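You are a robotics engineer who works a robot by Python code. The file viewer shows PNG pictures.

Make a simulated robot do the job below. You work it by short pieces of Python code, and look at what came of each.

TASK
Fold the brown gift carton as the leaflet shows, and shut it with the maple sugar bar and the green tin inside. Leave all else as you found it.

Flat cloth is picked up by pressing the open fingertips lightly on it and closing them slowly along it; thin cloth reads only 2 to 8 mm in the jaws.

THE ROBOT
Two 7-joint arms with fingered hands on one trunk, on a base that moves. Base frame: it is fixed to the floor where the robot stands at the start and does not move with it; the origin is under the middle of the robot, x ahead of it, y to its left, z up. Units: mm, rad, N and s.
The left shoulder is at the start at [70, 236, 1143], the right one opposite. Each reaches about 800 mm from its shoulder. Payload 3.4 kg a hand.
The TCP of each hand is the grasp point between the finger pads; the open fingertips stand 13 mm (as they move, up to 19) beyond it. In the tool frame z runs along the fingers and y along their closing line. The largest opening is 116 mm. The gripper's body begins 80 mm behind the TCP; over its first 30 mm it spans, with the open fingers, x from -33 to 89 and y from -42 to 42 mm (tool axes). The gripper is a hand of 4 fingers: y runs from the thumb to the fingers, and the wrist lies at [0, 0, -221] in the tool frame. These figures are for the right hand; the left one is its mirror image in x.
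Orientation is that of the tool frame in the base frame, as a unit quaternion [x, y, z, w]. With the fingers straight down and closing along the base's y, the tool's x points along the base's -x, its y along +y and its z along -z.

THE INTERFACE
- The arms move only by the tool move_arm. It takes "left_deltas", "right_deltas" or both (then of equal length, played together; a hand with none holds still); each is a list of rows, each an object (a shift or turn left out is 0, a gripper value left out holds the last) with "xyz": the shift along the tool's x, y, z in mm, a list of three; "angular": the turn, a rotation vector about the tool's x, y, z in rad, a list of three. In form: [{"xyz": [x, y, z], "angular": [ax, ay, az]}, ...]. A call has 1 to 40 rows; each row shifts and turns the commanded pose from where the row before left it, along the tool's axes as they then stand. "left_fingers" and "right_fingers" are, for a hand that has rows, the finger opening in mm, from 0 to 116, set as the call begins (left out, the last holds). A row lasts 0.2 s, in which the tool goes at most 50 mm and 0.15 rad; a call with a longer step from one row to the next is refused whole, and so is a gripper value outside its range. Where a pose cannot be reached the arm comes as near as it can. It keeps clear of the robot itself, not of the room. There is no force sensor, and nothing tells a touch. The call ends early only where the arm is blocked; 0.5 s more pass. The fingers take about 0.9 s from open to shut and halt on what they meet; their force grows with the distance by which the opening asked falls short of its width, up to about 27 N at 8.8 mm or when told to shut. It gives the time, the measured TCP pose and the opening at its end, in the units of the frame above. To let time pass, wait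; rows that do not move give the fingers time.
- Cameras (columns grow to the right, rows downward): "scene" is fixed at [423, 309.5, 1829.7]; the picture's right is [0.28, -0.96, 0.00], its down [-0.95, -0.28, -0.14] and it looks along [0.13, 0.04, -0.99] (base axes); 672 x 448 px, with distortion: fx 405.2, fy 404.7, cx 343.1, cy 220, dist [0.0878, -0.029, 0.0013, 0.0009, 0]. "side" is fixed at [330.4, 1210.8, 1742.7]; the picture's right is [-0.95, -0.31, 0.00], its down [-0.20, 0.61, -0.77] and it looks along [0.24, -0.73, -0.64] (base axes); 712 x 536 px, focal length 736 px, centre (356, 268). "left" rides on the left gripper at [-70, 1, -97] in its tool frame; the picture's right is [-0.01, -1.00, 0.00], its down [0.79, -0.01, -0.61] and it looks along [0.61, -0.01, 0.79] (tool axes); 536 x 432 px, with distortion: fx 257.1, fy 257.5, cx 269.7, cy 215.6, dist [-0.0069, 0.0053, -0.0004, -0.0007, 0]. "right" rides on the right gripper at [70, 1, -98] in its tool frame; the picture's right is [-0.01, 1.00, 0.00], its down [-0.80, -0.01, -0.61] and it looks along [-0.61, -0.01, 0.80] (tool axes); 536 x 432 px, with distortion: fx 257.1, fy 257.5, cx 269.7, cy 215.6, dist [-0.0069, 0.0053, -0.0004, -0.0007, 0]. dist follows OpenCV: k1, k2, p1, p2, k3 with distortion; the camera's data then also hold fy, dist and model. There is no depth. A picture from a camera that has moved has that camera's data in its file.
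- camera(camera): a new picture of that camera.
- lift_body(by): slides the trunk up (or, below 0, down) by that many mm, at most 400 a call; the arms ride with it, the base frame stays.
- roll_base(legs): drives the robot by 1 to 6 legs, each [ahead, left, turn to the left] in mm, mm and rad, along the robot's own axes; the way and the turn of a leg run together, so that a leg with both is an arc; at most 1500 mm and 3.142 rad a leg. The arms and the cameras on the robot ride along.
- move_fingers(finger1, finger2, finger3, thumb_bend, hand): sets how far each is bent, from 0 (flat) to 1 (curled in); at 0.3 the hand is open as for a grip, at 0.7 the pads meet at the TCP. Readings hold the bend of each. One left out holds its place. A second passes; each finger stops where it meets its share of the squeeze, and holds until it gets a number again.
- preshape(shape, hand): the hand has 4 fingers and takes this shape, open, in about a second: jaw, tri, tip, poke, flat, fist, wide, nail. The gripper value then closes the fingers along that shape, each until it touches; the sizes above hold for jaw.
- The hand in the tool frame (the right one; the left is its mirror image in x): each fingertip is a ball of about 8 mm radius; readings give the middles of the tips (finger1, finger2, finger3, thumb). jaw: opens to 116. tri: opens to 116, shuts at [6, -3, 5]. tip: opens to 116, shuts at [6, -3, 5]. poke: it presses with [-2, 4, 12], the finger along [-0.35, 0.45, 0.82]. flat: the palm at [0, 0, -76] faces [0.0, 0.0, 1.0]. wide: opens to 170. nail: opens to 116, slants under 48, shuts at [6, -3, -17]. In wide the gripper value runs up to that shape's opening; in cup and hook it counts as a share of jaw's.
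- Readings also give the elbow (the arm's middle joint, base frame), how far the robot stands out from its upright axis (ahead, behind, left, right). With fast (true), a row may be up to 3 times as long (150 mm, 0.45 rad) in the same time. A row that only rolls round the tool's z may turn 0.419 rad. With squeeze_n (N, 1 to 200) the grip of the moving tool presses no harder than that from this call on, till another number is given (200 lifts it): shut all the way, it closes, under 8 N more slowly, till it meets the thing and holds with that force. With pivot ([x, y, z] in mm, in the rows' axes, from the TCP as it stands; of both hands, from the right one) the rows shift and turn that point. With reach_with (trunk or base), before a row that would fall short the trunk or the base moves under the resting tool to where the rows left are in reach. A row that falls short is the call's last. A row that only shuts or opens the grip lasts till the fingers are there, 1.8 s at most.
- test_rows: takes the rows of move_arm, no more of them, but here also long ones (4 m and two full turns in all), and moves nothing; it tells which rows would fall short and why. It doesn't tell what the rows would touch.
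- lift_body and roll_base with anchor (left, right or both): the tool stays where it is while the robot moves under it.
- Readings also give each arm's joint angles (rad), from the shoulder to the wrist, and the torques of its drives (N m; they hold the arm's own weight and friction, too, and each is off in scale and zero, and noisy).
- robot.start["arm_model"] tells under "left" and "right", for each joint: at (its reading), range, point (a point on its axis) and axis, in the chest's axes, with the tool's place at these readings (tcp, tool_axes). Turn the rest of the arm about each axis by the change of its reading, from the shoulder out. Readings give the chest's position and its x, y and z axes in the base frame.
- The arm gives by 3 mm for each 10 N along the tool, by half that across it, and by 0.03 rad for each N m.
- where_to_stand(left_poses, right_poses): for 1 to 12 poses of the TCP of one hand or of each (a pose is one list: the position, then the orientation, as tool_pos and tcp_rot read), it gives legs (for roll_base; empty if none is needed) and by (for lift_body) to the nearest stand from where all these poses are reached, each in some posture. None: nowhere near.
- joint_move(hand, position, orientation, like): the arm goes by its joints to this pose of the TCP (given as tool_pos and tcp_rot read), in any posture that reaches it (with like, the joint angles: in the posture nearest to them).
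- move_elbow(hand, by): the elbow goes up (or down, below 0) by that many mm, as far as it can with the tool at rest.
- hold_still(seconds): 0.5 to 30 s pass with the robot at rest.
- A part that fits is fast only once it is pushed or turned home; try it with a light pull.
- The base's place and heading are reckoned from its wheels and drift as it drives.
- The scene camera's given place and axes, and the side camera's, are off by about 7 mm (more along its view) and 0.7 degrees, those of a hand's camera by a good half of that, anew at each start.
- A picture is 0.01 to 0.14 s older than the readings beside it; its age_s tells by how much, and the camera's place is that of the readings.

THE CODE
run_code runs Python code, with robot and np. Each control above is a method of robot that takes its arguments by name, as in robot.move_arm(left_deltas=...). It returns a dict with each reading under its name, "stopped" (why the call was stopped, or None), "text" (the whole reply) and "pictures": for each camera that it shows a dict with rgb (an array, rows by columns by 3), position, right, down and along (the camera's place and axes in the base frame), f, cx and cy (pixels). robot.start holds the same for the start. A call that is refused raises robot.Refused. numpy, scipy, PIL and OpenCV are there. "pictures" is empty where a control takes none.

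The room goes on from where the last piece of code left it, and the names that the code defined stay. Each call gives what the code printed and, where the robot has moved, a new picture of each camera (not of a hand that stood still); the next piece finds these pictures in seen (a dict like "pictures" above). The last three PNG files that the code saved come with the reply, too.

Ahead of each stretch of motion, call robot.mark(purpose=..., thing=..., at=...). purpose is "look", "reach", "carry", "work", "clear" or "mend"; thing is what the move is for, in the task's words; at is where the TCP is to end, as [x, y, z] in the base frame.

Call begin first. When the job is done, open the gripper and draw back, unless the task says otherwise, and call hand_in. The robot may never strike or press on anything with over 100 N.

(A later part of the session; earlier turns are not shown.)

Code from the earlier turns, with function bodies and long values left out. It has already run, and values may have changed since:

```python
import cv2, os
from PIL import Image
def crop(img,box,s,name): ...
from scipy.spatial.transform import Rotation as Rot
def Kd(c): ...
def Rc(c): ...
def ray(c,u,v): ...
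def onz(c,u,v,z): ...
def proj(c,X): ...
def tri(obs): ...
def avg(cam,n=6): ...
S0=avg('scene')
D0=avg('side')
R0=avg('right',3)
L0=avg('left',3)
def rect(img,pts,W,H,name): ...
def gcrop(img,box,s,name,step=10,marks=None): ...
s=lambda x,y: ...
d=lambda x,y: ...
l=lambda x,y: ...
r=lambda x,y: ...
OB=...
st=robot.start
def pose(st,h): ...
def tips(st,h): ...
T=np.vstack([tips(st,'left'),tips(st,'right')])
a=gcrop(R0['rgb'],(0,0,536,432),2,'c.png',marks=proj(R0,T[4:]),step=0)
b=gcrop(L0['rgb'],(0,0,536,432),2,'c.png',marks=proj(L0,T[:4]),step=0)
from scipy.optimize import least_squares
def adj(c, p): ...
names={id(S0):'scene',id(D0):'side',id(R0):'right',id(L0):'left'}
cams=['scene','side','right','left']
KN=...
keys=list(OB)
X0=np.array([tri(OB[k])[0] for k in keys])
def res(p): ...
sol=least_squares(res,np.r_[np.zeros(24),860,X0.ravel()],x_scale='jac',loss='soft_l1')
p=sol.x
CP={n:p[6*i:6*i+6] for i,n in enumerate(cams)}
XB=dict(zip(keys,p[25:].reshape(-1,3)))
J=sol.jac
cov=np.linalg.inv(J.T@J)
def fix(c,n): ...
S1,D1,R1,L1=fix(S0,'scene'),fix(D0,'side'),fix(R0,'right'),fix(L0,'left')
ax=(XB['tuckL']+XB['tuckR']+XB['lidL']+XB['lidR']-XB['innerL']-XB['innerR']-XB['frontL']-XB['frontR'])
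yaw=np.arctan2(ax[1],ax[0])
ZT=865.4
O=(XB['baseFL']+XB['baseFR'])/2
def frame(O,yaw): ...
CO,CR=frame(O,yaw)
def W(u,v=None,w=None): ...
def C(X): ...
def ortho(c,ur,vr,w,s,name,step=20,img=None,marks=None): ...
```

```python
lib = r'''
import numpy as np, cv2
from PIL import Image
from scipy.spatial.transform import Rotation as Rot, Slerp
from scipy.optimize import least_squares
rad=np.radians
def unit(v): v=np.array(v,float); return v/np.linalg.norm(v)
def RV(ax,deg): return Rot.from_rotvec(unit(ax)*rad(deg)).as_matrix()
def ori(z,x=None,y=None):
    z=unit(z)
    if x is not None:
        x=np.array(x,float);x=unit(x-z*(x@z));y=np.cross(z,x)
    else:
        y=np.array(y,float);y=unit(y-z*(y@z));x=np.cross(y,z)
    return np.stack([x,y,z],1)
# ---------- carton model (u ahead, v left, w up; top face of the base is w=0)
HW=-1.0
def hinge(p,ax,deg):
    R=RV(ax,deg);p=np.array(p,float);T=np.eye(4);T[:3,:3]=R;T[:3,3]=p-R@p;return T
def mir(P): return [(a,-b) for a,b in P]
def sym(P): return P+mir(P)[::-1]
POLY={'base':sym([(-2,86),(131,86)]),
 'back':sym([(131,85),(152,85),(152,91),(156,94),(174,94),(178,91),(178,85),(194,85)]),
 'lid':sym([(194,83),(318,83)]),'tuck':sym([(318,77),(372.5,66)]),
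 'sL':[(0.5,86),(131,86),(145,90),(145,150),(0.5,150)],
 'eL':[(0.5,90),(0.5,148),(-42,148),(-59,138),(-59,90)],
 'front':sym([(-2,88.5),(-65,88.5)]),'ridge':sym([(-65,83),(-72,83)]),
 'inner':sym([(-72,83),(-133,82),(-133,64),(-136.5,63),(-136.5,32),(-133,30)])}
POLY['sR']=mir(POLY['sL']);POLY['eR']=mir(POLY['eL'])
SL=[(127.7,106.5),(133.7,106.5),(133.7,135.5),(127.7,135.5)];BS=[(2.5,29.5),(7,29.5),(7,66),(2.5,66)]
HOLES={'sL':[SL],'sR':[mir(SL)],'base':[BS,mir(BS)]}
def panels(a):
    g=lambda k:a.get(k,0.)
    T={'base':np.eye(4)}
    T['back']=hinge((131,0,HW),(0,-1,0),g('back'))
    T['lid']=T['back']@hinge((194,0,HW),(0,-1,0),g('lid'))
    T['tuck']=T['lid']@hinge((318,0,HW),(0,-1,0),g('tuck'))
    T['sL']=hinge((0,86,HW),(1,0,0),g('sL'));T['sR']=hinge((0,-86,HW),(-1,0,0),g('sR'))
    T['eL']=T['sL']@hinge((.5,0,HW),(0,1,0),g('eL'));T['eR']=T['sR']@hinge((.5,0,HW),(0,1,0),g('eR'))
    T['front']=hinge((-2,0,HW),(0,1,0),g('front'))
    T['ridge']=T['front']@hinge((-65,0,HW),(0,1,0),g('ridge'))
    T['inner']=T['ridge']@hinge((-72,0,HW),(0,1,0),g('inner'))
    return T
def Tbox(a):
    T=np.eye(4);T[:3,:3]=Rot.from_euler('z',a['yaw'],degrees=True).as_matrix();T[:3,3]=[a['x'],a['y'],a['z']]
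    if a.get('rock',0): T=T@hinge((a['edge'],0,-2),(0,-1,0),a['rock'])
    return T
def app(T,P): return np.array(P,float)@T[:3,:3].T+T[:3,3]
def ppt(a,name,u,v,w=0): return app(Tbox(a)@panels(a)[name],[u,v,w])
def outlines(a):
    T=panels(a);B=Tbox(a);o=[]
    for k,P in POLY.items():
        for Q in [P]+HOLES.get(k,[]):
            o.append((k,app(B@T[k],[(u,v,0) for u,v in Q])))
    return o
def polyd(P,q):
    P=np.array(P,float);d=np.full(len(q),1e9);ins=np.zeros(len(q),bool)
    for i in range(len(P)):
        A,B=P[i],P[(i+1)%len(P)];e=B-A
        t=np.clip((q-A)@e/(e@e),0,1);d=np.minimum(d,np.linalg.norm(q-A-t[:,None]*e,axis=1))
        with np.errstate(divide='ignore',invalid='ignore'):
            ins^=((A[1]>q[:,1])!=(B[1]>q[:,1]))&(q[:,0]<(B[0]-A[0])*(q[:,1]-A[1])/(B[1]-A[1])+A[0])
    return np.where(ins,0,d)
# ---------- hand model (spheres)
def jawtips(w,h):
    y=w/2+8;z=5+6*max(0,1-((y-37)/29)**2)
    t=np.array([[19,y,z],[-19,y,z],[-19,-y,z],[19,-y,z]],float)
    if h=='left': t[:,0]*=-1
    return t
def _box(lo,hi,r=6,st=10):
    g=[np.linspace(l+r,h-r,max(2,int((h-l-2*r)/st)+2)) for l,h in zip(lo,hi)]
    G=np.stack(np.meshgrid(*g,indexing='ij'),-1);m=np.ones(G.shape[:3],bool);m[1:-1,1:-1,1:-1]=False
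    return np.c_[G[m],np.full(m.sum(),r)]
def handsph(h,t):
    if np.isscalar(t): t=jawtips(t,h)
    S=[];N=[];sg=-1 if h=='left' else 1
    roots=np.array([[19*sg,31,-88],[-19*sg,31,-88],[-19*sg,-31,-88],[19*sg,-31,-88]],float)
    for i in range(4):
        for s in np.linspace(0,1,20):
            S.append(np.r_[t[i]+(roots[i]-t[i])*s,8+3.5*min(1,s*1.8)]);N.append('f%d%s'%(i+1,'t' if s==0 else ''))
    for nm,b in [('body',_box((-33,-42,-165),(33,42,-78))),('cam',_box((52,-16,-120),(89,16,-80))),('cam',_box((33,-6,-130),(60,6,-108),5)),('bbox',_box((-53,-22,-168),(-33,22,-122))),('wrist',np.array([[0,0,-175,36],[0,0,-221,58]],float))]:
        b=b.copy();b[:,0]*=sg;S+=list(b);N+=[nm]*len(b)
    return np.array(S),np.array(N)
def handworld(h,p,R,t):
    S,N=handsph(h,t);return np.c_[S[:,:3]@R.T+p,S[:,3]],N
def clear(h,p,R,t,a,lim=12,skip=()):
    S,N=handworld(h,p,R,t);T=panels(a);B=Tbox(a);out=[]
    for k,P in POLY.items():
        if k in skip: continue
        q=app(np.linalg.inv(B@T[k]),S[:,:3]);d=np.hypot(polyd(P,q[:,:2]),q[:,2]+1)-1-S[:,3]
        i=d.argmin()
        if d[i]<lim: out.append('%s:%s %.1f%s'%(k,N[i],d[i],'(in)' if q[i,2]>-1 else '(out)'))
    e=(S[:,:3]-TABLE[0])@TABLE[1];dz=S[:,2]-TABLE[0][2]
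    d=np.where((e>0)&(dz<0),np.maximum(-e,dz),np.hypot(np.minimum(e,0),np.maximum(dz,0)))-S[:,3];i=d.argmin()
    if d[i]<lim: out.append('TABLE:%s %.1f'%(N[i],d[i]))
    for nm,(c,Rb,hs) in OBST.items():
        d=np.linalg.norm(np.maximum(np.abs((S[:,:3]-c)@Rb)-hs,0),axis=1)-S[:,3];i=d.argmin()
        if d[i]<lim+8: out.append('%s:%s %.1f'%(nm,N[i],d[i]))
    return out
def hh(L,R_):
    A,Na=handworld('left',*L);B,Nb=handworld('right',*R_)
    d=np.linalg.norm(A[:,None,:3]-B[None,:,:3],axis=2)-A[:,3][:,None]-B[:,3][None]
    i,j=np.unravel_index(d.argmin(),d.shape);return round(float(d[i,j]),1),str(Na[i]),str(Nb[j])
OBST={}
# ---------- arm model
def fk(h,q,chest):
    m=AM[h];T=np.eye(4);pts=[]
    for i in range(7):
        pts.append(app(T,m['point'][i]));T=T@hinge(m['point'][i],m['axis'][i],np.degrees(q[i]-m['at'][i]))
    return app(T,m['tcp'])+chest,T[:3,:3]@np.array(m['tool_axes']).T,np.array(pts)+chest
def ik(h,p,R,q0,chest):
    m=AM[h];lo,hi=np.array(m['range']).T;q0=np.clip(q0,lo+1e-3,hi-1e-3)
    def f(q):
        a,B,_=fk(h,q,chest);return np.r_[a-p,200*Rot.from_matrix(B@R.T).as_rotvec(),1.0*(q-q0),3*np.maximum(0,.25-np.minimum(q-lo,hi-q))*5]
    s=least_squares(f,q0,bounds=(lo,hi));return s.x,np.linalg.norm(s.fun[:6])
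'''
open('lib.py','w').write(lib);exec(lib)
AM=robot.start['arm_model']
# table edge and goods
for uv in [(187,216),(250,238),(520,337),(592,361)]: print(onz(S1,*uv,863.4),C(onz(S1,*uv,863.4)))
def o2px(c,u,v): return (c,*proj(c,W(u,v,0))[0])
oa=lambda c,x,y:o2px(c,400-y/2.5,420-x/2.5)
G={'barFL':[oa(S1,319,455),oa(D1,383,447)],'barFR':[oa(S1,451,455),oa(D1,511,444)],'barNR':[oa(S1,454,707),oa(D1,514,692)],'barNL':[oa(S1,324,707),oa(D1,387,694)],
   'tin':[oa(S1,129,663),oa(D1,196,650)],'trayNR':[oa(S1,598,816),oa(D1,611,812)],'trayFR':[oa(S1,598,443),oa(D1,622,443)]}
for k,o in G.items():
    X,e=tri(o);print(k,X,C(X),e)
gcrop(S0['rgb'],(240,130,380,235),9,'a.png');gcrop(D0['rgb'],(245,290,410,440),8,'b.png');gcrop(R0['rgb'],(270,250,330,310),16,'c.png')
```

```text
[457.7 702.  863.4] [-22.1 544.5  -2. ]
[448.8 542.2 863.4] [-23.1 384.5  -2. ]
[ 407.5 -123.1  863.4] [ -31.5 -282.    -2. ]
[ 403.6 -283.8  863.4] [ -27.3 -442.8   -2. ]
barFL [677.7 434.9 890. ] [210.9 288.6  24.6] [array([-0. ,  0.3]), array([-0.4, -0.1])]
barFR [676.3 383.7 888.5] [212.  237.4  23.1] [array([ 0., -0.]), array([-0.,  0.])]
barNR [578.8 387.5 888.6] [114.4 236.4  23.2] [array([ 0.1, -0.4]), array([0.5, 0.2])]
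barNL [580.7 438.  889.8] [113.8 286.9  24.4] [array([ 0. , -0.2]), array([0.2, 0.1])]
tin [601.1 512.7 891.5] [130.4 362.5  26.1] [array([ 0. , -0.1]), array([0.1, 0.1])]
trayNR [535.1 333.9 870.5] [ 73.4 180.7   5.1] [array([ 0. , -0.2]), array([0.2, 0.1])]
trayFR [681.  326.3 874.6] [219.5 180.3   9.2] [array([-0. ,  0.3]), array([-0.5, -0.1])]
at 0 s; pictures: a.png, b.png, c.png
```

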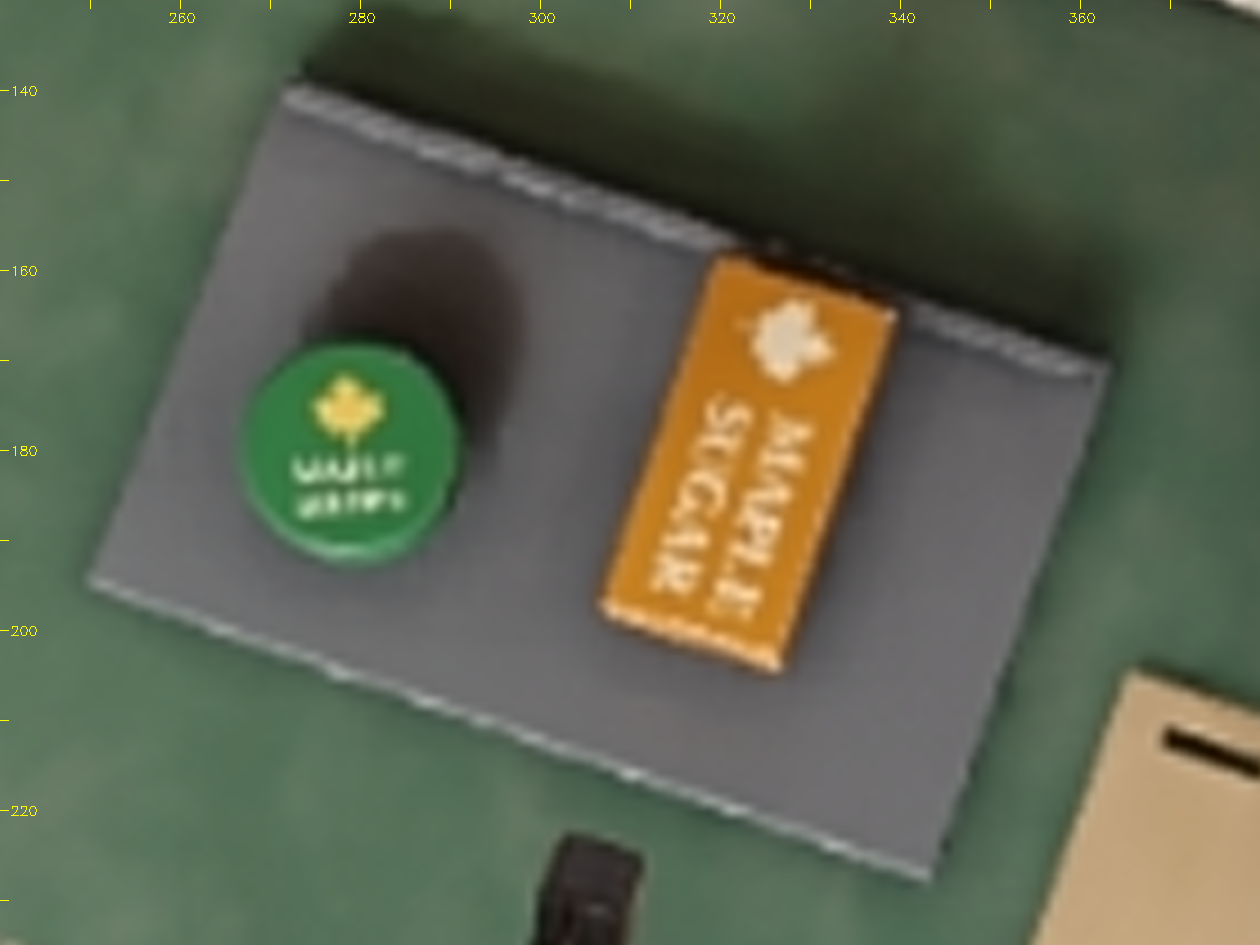

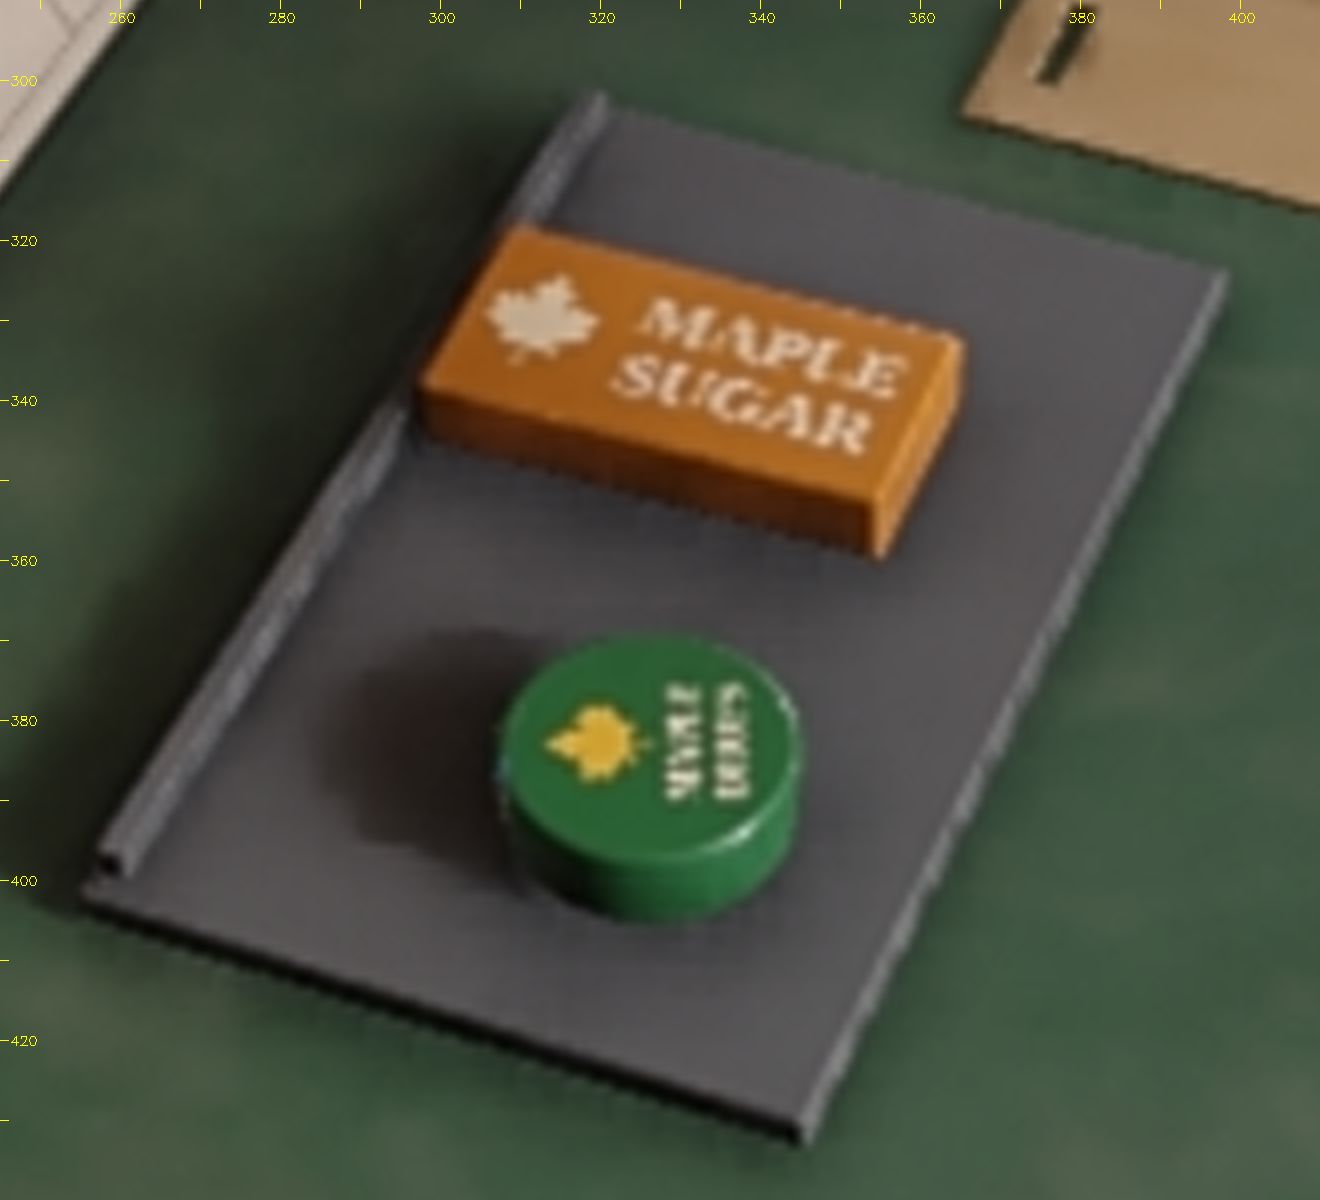

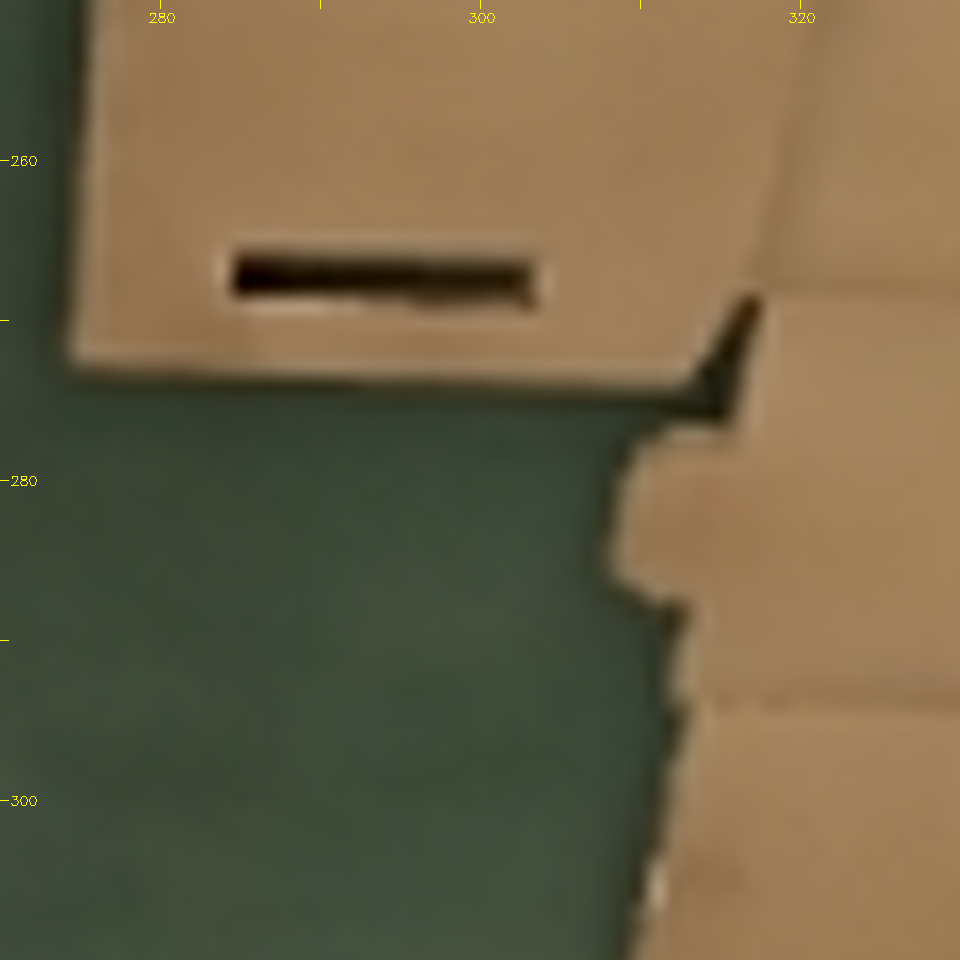

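```python
TY=rad(-3.45)
TABLE=(W(-28,0,-2),np.array([np.cos(TY),np.sin(TY),0]))
OBST['tray']=(W(148,298,3),CR.copy(),np.array([76,118,6.]))
OBST['bar']=(W(163,262.5,14),CR.copy(),np.array([49,26,10.]))
OBST['tin']=(W(130,362.5,15),CR.copy(),np.array([28,28,11.]))
Xl,e=tri([(S1,452,17),(D1,189,127.5)]);print('leaflet top right',Xl,C(Xl),e)
ldir=C(Xl)-np.array([330,112,0]);ldir[1]=0;ll=np.linalg.norm(ldir);ldir/=ll
Rl=CR@np.stack([ldir,[0,1,0],np.cross(ldir,[0,1,0])],1)
OBST['leaflet']=(W(np.array([330,112+225,0])+ldir*ll/2),Rl,np.array([ll/2,225,3]))
o=W(0,-0.6,0)
A0=dict(x=o[0],y=o[1],z=ZT,yaw=np.degrees(yaw))
def shifted(a,du,dv=0):
    b=dict(a);q=app(Tbox({**a,'rock':0}),[du,dv,0]);b['x'],b['y']=q[:2];return b
def BW(a,p,R=None):
    T=Tbox(a)
    return app(T,p) if R is None else (app(T,p),T[:3,:3]@R)
def BC(a,p): return app(np.linalg.inv(Tbox(a)),p)
A1=shifted(A0,-60);A1['edge']=32
RH=ori([0,0,-1],x=[0,-1,0])
def Lback(phi,pit):
    z=np.array([0,-np.cos(rad(pit)),-np.sin(rad(pit))]);R=ori(z,x=[-1,0,0])
    return RV(z,phi)@R
print(Lback(90,25))
chest=np.array([2.8,153,1143.])
qL=np.array(st['left_joint angles']);qR=np.array(st['right_joint angles'])
def chk(h,pr,w,a,q0,ch=chest):
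    q,e=ik(h,*pr,q0,ch)
    with np.printoptions(precision=2): print(h,pr[0].round(),'q',q,'err %.1f'%e,'elbow',fk(h,q,ch)[2][3].round(),clear(h,*pr,w,a))
    return q
q=chk('right',BW(A0,[52,-10,19],RH),68,A0,qR)
q=chk('right',BW(A1,[52,-10,19],RH),68,A1,q)
A2={**A1,'rock':15}
q=chk('right',BW(A2,[52,-10,19],RH),68,A2,q)
def tipat(R,tip,at): return np.array(at)-R@np.array(tip)
tl=jawtips(50,'left')
R=Lback(0,23);pin=tipat(R,tl[1],[167,66,9]);print(pin,R@tl[1])
q=chk('left',BW(A1,pin+[0,60,40],R),50,A0,qL)
q=chk('left',BW(A1,pin,R),50,A2,q);print(hh((*BW(A1,pin,R),50),(*BW(A2,[52,-10,19],RH),68)))
for phi in (30,60,90,110):
    a={**A1,'back':phi};R=Lback(phi,23+phi*0.1)
    tl=jawtips(20,'left');at=app(panels(a)['back'],[131+52,60,-10])
    p_=tipat(R,tl[0],at)
    q=chk('left',BW(A1,p_,R),20,a,q);print(hh((*BW(A1,p_,R),20),(*BW(A1,[52,-10,19],RH),68)),clear('right',*BW(A1,[52,-10,19],RH),68,a))
```

```text
leaflet top right [ 937.8  244.5 1127.7] [480.  111.4 262.3] [array([-0.2,  0.7]), array([-0.6, -0.4])]
[[-0.   1.  -0. ]
 [ 0.4  0.  -0.9]
 [-0.9 -0.  -0.4]]
right [504. 144. 884.] q [ 1.97  0.03 -2.27  1.32 -0.94  1.08  1.02] err 0.0 elbow [ 330.  -72. 1233.] ['base:f1t 0.2(in)', 'front:f2t 6.1(in)', 'TABLE:f1t 2.2']
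right [444. 147. 884.] q [ 2.09  0.07 -2.28  1.61 -0.97  0.98  1.21] err 0.0 elbow [ 318.  -82. 1262.] ['base:f1t 0.2(in)', 'front:f1t 6.1(in)', 'TABLE:f3t 2.2']
right [438. 147. 889.] q [ 2.23  0.03 -2.32  1.86 -1.29  0.81  1.61] err 0.0 elbow [ 299.  -71. 1295.] ['base:f1t 0.2(in)', 'front:f1t 6.1(in)']
[186.   63.1  43.6] [-19.    2.9 -34.6]
left [585. 273. 949.] q [-1.15  2.33  0.87  1.51  2.86 -0.81  1.61] err 77.7 elbow [ 265.  570. 1211.] []
left [582. 213. 909.] q [-1.15  2.48  0.81  1.59  2.86 -0.6   1.69] err 93.3 elbow [ 287.  539. 1219.] ['back:f2 0.8(out)', 'TABLE:f1t 3.0']
(77.3, 'f3t', 'f3')
left [551. 217. 892.] q [-1.15  2.45  0.78  1.66  2.86 -0.57  1.12] err 80.5 elbow [ 283.  547. 1216.] ['base:f2t 7.7(in)', 'back:f2 -9.1(out)', 'lid:f1 -4.7(out)', 'sL:f2 -1.2(in)', 'TABLE:f2t -5.9', 'tray:body 15.9']
(42.0, 'f3t', 'f3') ['base:f1t 0.2(in)', 'front:f1t 6.1(in)', 'TABLE:f3t 2.2']
left [536. 223. 902.] q [-1.15  2.42  0.78  1.67  2.86 -0.62  0.58] err 62.6 elbow [ 278.  554. 1214.] ['base:f2t 9.9(in)', 'back:f2 -5.6(out)', 'lid:f1 -4.5(out)', 'sL:f2 7.2(in)', 'TABLE:f2t 4.8']
(42.6, 'f4t', 'f3') ['base:f1t 0.2(in)', 'front:f1t 6.1(in)', 'TABLE:f3t 2.2']
left [519. 231. 905.] q [-1.15  2.39  0.78  1.69  2.86 -0.65  0.03] err 47.0 elbow [ 273.  560. 1212.] ['base:f3t 10.8(in)', 'back:f1t 0.0(out)', 'lid:f1 1.4(out)', 'sL:f3t 11.6(in)']
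(34.4, 'f4t', 'f3') ['base:f1t 0.2(in)', 'front:f1t 6.1(in)', 'TABLE:f3t 2.2']
left [508. 234. 901.] q [-1.15  2.38  0.76  1.71  2.86 -0.65 -0.34] err 38.9 elbow [ 272.  562. 1211.] ['base:f3t 3.2(in)', 'back:f1t 0.0(out)', 'lid:f1 3.9(out)', 'sL:f3t 3.1(in)', 'TABLE:f3t 5.1']
(39.7, 'f4t', 'f3') ['base:f1t 0.2(in)', 'back:f3 8.9(in)', 'lid:wrist -12.5(in)', 'tuck:wrist -44.5(out)', 'front:f1t 6.1(in)', 'TABLE:f3t 2.2']
at 0 s; pictures: none, as the robot has not moved
```

```python
rng=np.random.default_rng(0)
def allik(h,pr,ch=chest,n=40,show=True):
    lo,hi=np.array(AM[h]['range']).T;S=[]
    for i in range(n):
        q,e=ik(h,*pr,rng.uniform(lo,hi),ch)
        if e<2: S.append(q)
    S.sort(key=lambda q:(q[5]>0,fk(h,q,ch)[2][3][2]))
    if show:
        with np.printoptions(precision=2):
            for q in S: print(q,fk(h,q,ch)[2][3].round())
    return S
R=Lback(0,23);pr=BW(A1,pin,R)
S=allik('left',pr)
print(pr[0]-221*pr[1][:,2])
```

```text
[ 0.81  0.02  0.08  0.92  1.14 -1.75  1.67] [288. 395. 976.]
[ 0.81  0.    0.11  0.92  1.11 -1.76  1.66] [289. 392. 976.]
[ 0.88  0.32 -0.53  0.92  1.76 -1.47  1.7 ] [290. 460. 994.]
[ 1.06  0.49 -1.06  0.92  2.24 -1.28  1.61] [ 299.  493. 1033.]
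[ 1.15  0.52 -1.27  0.92  2.43 -1.22  1.55] [ 304.  500. 1050.]
[ 1.63 -0.29  2.37  0.92 -1.18 -1.73  0.88] [ 339.  327. 1140.]
[ 1.65  0.39 -2.43  0.92 -2.72 -1.16  1.1 ] [ 332.  474. 1144.]
[ 1.65  0.39 -2.43  0.92 -2.72 -1.16  1.1 ] [ 332.  474. 1144.]
[ 0.81  0.01  0.1   0.92 -2.02  1.76 -1.48] [289. 393. 976.]
[ 0.81  0.11 -0.09  0.92 -1.82  1.67 -1.45] [288. 414. 977.]
[ 0.81  0.12 -0.11  0.92 -1.79  1.66 -1.44] [287. 417. 977.]
[ 0.97  0.42 -0.82  0.92 -1.11  1.35 -1.48] [ 294.  481. 1014.]
[ 1.05  0.48 -1.02  0.92 -0.93  1.29 -1.52] [ 298.  492. 1030.]
[ 1.1   0.5  -1.16  0.92 -0.81  1.25 -1.56] [ 301.  497. 1041.]
[ 1.12  0.51 -1.19  0.92 -0.78  1.24 -1.56] [ 302.  498. 1044.]
[ 1.17  0.52 -1.3   0.92 -0.68  1.21 -1.6 ] [ 304.  500. 1053.]
[ 1.39  0.53 -1.79  0.92 -0.23  1.13 -1.77] [ 316.  501. 1094.]
[ 1.47  0.51 -1.97  0.92 -0.06  1.12 -1.84] [ 320.  497. 1108.]
[ 1.63 -0.3   2.36  0.92  1.97  1.73 -2.26] [ 339.  327. 1139.]
[ 1.63 -0.29  2.37  0.92  1.95  1.73 -2.27] [ 339.  328. 1140.]
[591.9 416.5 995.4]
at 0 s; pictures: none, as the robot has not moved
```

```python
chest=np.array([43,153,1143.])
def sweep(h,pr,ch=chest,name=''):
    S=allik(h,pr,ch,n=24,show=False)
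    for sg in (-1,1):
        Q=[q for q in S if np.sign(q[5])==sg and q[1]<1.57 and q[2]<0.2]
        lo,hi=np.array(AM[h]['range']).T
        if Q:
            Q.sort(key=lambda q:-np.min(np.minimum(q-lo,hi-q)[[0,2,4,5,6]]))
            with np.printoptions(precision=2): print(name,'A' if sg<0 else 'B',Q[0],fk(h,Q[0],ch)[2][3].round(),'elbow z',np.round([min(fk(h,q,ch)[2][3][2] for q in Q),max(fk(h,q,ch)[2][3][2] for q in Q)]))
        else: print(name,'A' if sg<0 else 'B',None)
sweep('left',BW(A1,pin,Lback(0,23)),name='back0')
sweep('left',BW(A1,[125,70,45],Lback(115,35)),name='back115')
sweep('left',BW(A1,[0,135,-10],ori([0.2,-.85,-.5],x=[1,0,0])),name='side')
sweep('left',BW(A1,[70,0,15],ori([0.5,0,-.87],x=[0,-1,0])),name='holdcamL')
sweep('left',BW(A1,[70,0,15],ori([0.,0,-1],x=[0,-1,0])),name='vert camL')
sweep('left',BW(A0,[163,262,15],ori([0.,0,-1],x=[1,0,0])),name='bar camnear')
sweep('left',BW(A0,[163,262,15],ori([0.,0,-1],x=[-1,0,0])),name='bar camfar')
sweep('left',BW(A0,[-20,0,40],ori([0.8,-.3,-.5],x=[0,-1,0])),name='front')
```

```text
back0 A [ 0.97  0.65 -1.06  1.23  2.24 -1.16  1.7 ] [ 311.  532. 1023.] elbow z [ 938. 1168.]
back0 B [ 1.06  0.68 -1.21  1.23 -0.77  1.11 -1.49] [ 316.  538. 1040.] elbow z [ 938. 1144.]
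back115 A [ 0.74  0.75 -0.78  1.66  1.83 -1.23  0.06] [ 270.  559. 1000.] elbow z [ 916. 1052.]
back115 B [ 1.68  0.86 -2.04  1.66 -0.44  0.77  2.75] [ 308.  579. 1153.] elbow z [1151. 1153.]
side A [-0.32  0.77  0.03  2.15  1.66 -1.17 -1.27] [ 76. 578. 948.] elbow z [ 899. 1120.]
side B [ 0.64  1.45 -1.24  2.15 -0.74  0.55  1.48] [ 154.  656. 1102.] elbow z [1053. 1131.]
holdcamL A [ 1.07  0.38 -1.39  2.1   0.62 -1.76 -1.66] [ 345.  462. 1021.] elbow z [1018. 1021.]
holdcamL B [ 1.74  0.31 -1.94  2.1  -2.12  1.33  1.87] [ 377.  446. 1178.] elbow z [ 887. 1300.]
vert camL A [ 1.58  0.32 -1.71  1.71  1.57 -1.43 -1.81] [ 379.  446. 1143.] elbow z [1050. 1143.]
vert camL B [ 1.63  0.31 -1.77  1.7  -1.53  1.39  1.34] [ 379.  444. 1156.] elbow z [1051. 1279.]
bar camnear A [ 1.68  0.6  -1.93  1.12  1.79 -1.35 -1.15] [ 351.  521. 1161.] elbow z [1129. 1164.]
bar camnear B [ 1.74  0.58 -2.04  1.12 -1.27  1.31  1.98] [ 352.  517. 1173.] elbow z [1049. 1174.]
bar camfar A [ 1.66  0.61 -1.88  1.12  1.75 -1.37  2.  ] [ 350.  522. 1156.] elbow z [1046. 1156.]
bar camfar B [ 1.66  0.61 -1.89  1.12 -1.38  1.37 -1.14] [ 350.  522. 1157.] elbow z [1057. 1157.]
front A [ 0.07  0.45 -0.97  2.46 -0.32 -1.29 -2.26] [145. 486. 889.] elbow z [ 889. 1204.]
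front B [-0.32  0.12 -0.74  2.46  2.75  1.13  0.42] [ 46. 402. 877.] elbow z [ 876. 1276.]
at 0 s; pictures: none, as the robot has not moved
```

```python
lib2=r'''
CMD={};LAST={};WID={'left':116,'right':116}
def note(r):
    LAST.update(r);return r
def meas(h,r=None):
    r=r or LAST;return np.array(r[h+'_tool_pos'],float),Rot.from_quat(r[h+'_tcp_rot']).as_matrix()
def sync(h): CMD[h]=meas(h)
def ang(A,B): return np.linalg.norm(Rot.from_matrix(A.T@B).as_rotvec())
def ease(n,k=0.25):
    # trapezoid speed profile, n steps -> fractions
    t=(np.arange(n)+.5)/n;v=np.minimum(1,np.minimum(t,1-t)/k+.15);return np.cumsum(v)/v.sum()
def lerp(a,b,s):
    rv=Rot.from_matrix(a[1].T@b[1]).as_rotvec()
    return a[0]+(b[0]-a[0])*s,a[1]@Rot.from_rotvec(rv*s).as_matrix()
def through(keys,n=None,v=40,w=0.13,rnd=0.0):
    """poses along key poses, eased; corners rounded"""
    D=[]
    for a,b in zip(keys[:-1],keys[1:]):
        m=max(2,int(np.ceil(max(np.linalg.norm(b[0]-a[0])/v,ang(a[1],b[1])/w)*20)))
        D+=[lerp(a,b,s) for s in np.arange(m)/m]
    D.append(keys[-1])
    if rnd:
        P=np.array([d[0] for d in D]);k=int(rnd*20);Q=P.copy()
        for i in range(len(P)):
            j=min(k,i,len(P)-1-i);Q[i]=P[i-j:i+j+1].mean(0)
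        D=[(q,d[1]) for q,d in zip(Q,D)]
    c=np.r_[0,np.cumsum([max(np.linalg.norm(b[0]-a[0])/v,ang(a[1],b[1])/w)+1e-9 for a,b in zip(D[:-1],D[1:])])]
    if n is None:
        n=max(1,int(np.ceil(c[-1])))
        while np.diff(np.r_[0,ease(n)]).max()*c[-1]>1.02: n+=1
    out=[]
    for s in ease(n):
        x=np.interp(s*c[-1],c,np.arange(len(c)));i=min(int(x),len(D)-2);out.append(lerp(D[i],D[i+1],x-i))
    return out
def rows(start,poses):
    out=[];p,R=start
    for q,S in poses:
        out.append({'xyz':[float(x) for x in R.T@(q-p)],'angular':[float(x) for x in Rot.from_matrix(R.T@S).as_rotvec()]});p,R=q,S
    return out
def pad(a,n): return list(a)+[a[-1]]*(n-len(a))
def report(r,hs=('left','right')):
    print('t',r['t'],'stopped',r['stopped'])
    for h in hs:
        if h+'_tool_pos' not in r: continue
        p,R=meas(h,r)
        with np.printoptions(precision=2):
            e=(p-CMD[h][0],np.degrees(Rot.from_matrix(R@CMD[h][1].T).as_rotvec())) if h in CMD else None
            print(h,p,'err',e,'w',r[h+'_width'],'q',r[h+'_joint angles'],'tq',r[h+'_joint torques'],'\n   tips',r[h+'_fingertips'],'bend',r[h+'_bend'],'elbow',r[h+'_elbow'])
def go(left=None,right=None,lw=None,rw=None,test=False,quiet=False,**kw):
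    if lw is not None and left is None: left=[CMD['left']]
    if rw is not None and right is None: right=[CMD['right']]
    n=max(len(x) for x in (left,right) if x is not None);A={}
    for h,P in (('left',left),('right',right)):
        if P is not None: A[h+'_deltas']=rows(CMD[h],pad(P,n))
    if test:
        r=robot.test_rows(**A);print(n,'rows:',r['text'][:600]);return r
    for h,w in (('left',lw),('right',rw)):
        if w is not None: A[h+'_fingers']=w;WID[h]=w
    r=robot.move_arm(**A,**kw);note(r)
    for h,P in (('left',left),('right',right)):
        if P is not None: CMD[h]=P[-1]
    if not quiet or r['stopped']: report(r)
    return r
def to(h,*keys,**k): return through([CMD[h],*keys],**k)
def mark(purpose,thing,at): robot.mark(purpose=purpose,thing=thing,at=[round(float(x)) for x in at])
def snap(n,k=2):
    return fix(avg(n,k),n)
def overlay(c,a,box=None,s=2,name=None,extra=None,alpha=.6):
    H,Wd=c['rgb'].shape[:2];x0,y0,x1,y1=box or (0,0,Wd,H)
    im=cv2.warpAffine(c['rgb'],np.array([[s,0,-x0*s],[0,s,-y0*s]],float),(int((x1-x0)*s),int((y1-y0)*s)),flags=cv2.INTER_CUBIC);ov=im.copy()
    if a is not None:
      for k,P in outlines(a):
        for A,B in zip(P,np.roll(P,-1,0)):
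            X=A+(B-A)*np.linspace(0,1,12)[:,None];Y=(X-c['position'])@Rc(c).T;ok=(Y[:,2]>15)&(np.hypot(Y[:,0],Y[:,1])<1.7*Y[:,2])
            if ok.sum()>1:
                uv=(proj(c,X[ok])-[x0,y0])*s;cv2.polylines(ov,[np.int32(uv*8)],False,(0,255,255),1,cv2.LINE_AA,3)
    im=cv2.addWeighted(ov,alpha,im,1-alpha,0)
    if extra is not None:
        for m in (proj(c,extra)-[x0,y0])*s: cv2.drawMarker(im,(int(m[0]),int(m[1])),(255,0,0),cv2.MARKER_CROSS,10,1)
    if name: Image.fromarray(im).save(name)
    return im
def autobox(c,a,m=25):
    P=np.vstack([p for k,p in outlines(a)]);uv=proj(c,P);H,Wd=c['rgb'].shape[:2]
    return (int(max(0,uv[:,0].min()-m)),int(max(0,uv[:,1].min()-m)),int(min(Wd,uv[:,0].max()+m)),int(min(H,uv[:,1].max()+m)))
'''
open('lib2.py','w').write(lib2);exec(lib2)
mark('reach','brown gift carton',[389,150,1025])
r=note(robot.roll_base(legs=[[40,150,0]]));print(r['text'])
```

```text
t: 1.9
left_tool_pos: [442.6, 539.0, 1011.6]
left_tcp_rot: [-0.001, 1.0, -0.002, -0.001]
left_width: 115.9
left_shape: jaw
left_bend: [0.3, 0.3, 0.3, 0.3]
left_fingertips: [[-19.0, 66.0, 5.2], [18.8, 66.3, 4.3], [19.2, -65.5, 5.0], [-19.2, -66.1, 4.5]]
left_joint angles: [-0.229, 1.85, 0.368, 1.941, 1.871, -1.59, 2.028]
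left_joint torques: [8.35, 8.6, 6.32, -0.2, 0.13, -0.17, 0.07]
left_elbow: [156.8, 643.9, 1218.1]
right_tool_pos: [389.7, 151.3, 1025.6]
right_tcp_rot: [0.001, 1.0, -0.002, -0.001]
right_width: 115.8
right_shape: jaw
right_bend: [0.3, 0.3, 0.3, 0.3]
right_fingertips: [[18.7, 65.7, 5.3], [-19.0, 66.1, 5.5], [-19.3, -66.8, 5.0], [18.6, -66.2, 5.8]]
right_joint angles: [2.641, 0.117, -2.208, 1.925, -0.539, 1.056, 2.709]
right_joint torques: [9.35, 3.89, 2.74, -4.39, -0.11, -0.01, 0.03]
right_elbow: [256.6, -94.7, 1376.1]
trunk travel left (down, up): [-650.0, 290.0]
robot x, y, heading: [42.3, 145.8, -0.0]
stands out: [498.0, 263.0, 570.0, 311.0]
chest position: [43.9, 152.1, 1143.2]
chest axes: [[1.0, -0.0007, -0.0025], [0.0006, 1.0, -0.0028], [0.0025, 0.0028, 1.0]]
at 2 s; pictures: scene, right, left, side
```

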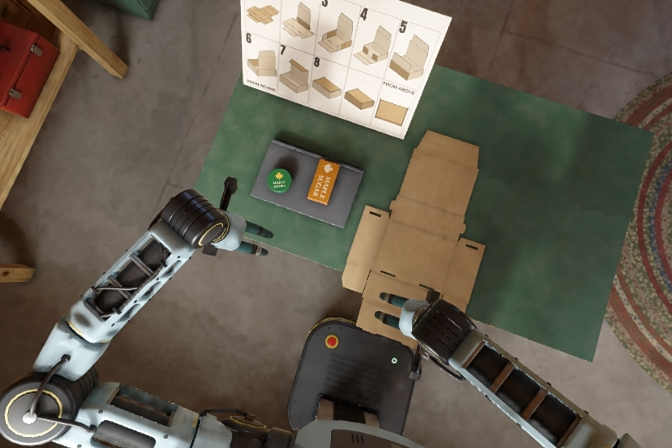

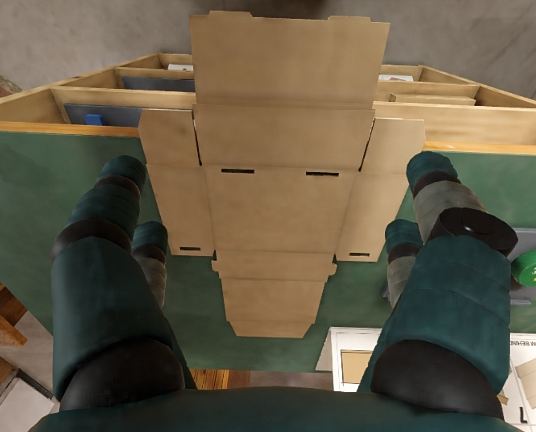

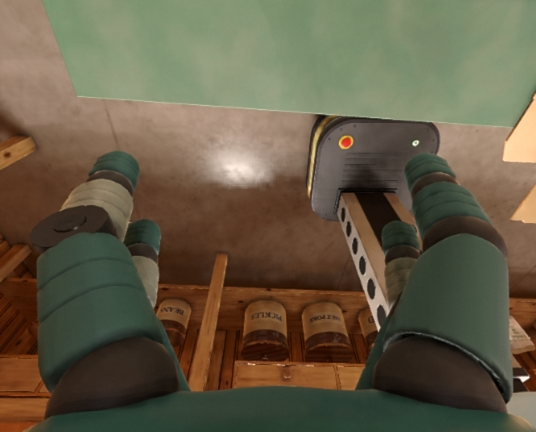

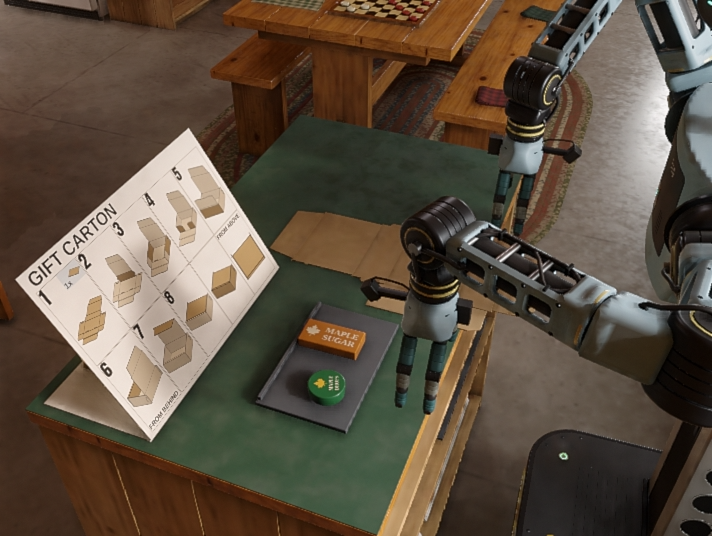

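```python
Ra=avg('right',3);Sa=avg('scene',3);Da=avg('side',3)
overlay(fix(Ra,'right'),A0,(120,0,440,350),4,'a.png')
T2=np.vstack([tips(LAST,'left'),tips(LAST,'right')])
overlay(fix(Sa,'scene'),A0,(220,190,500,360),5,'b.png',extra=T2)
overlay(fix(Da,'side'),A0,(360,150,580,430),5,'c.png',extra=T2)
```

```text
at 2 s; pictures: a.png, b.png, c.png
```

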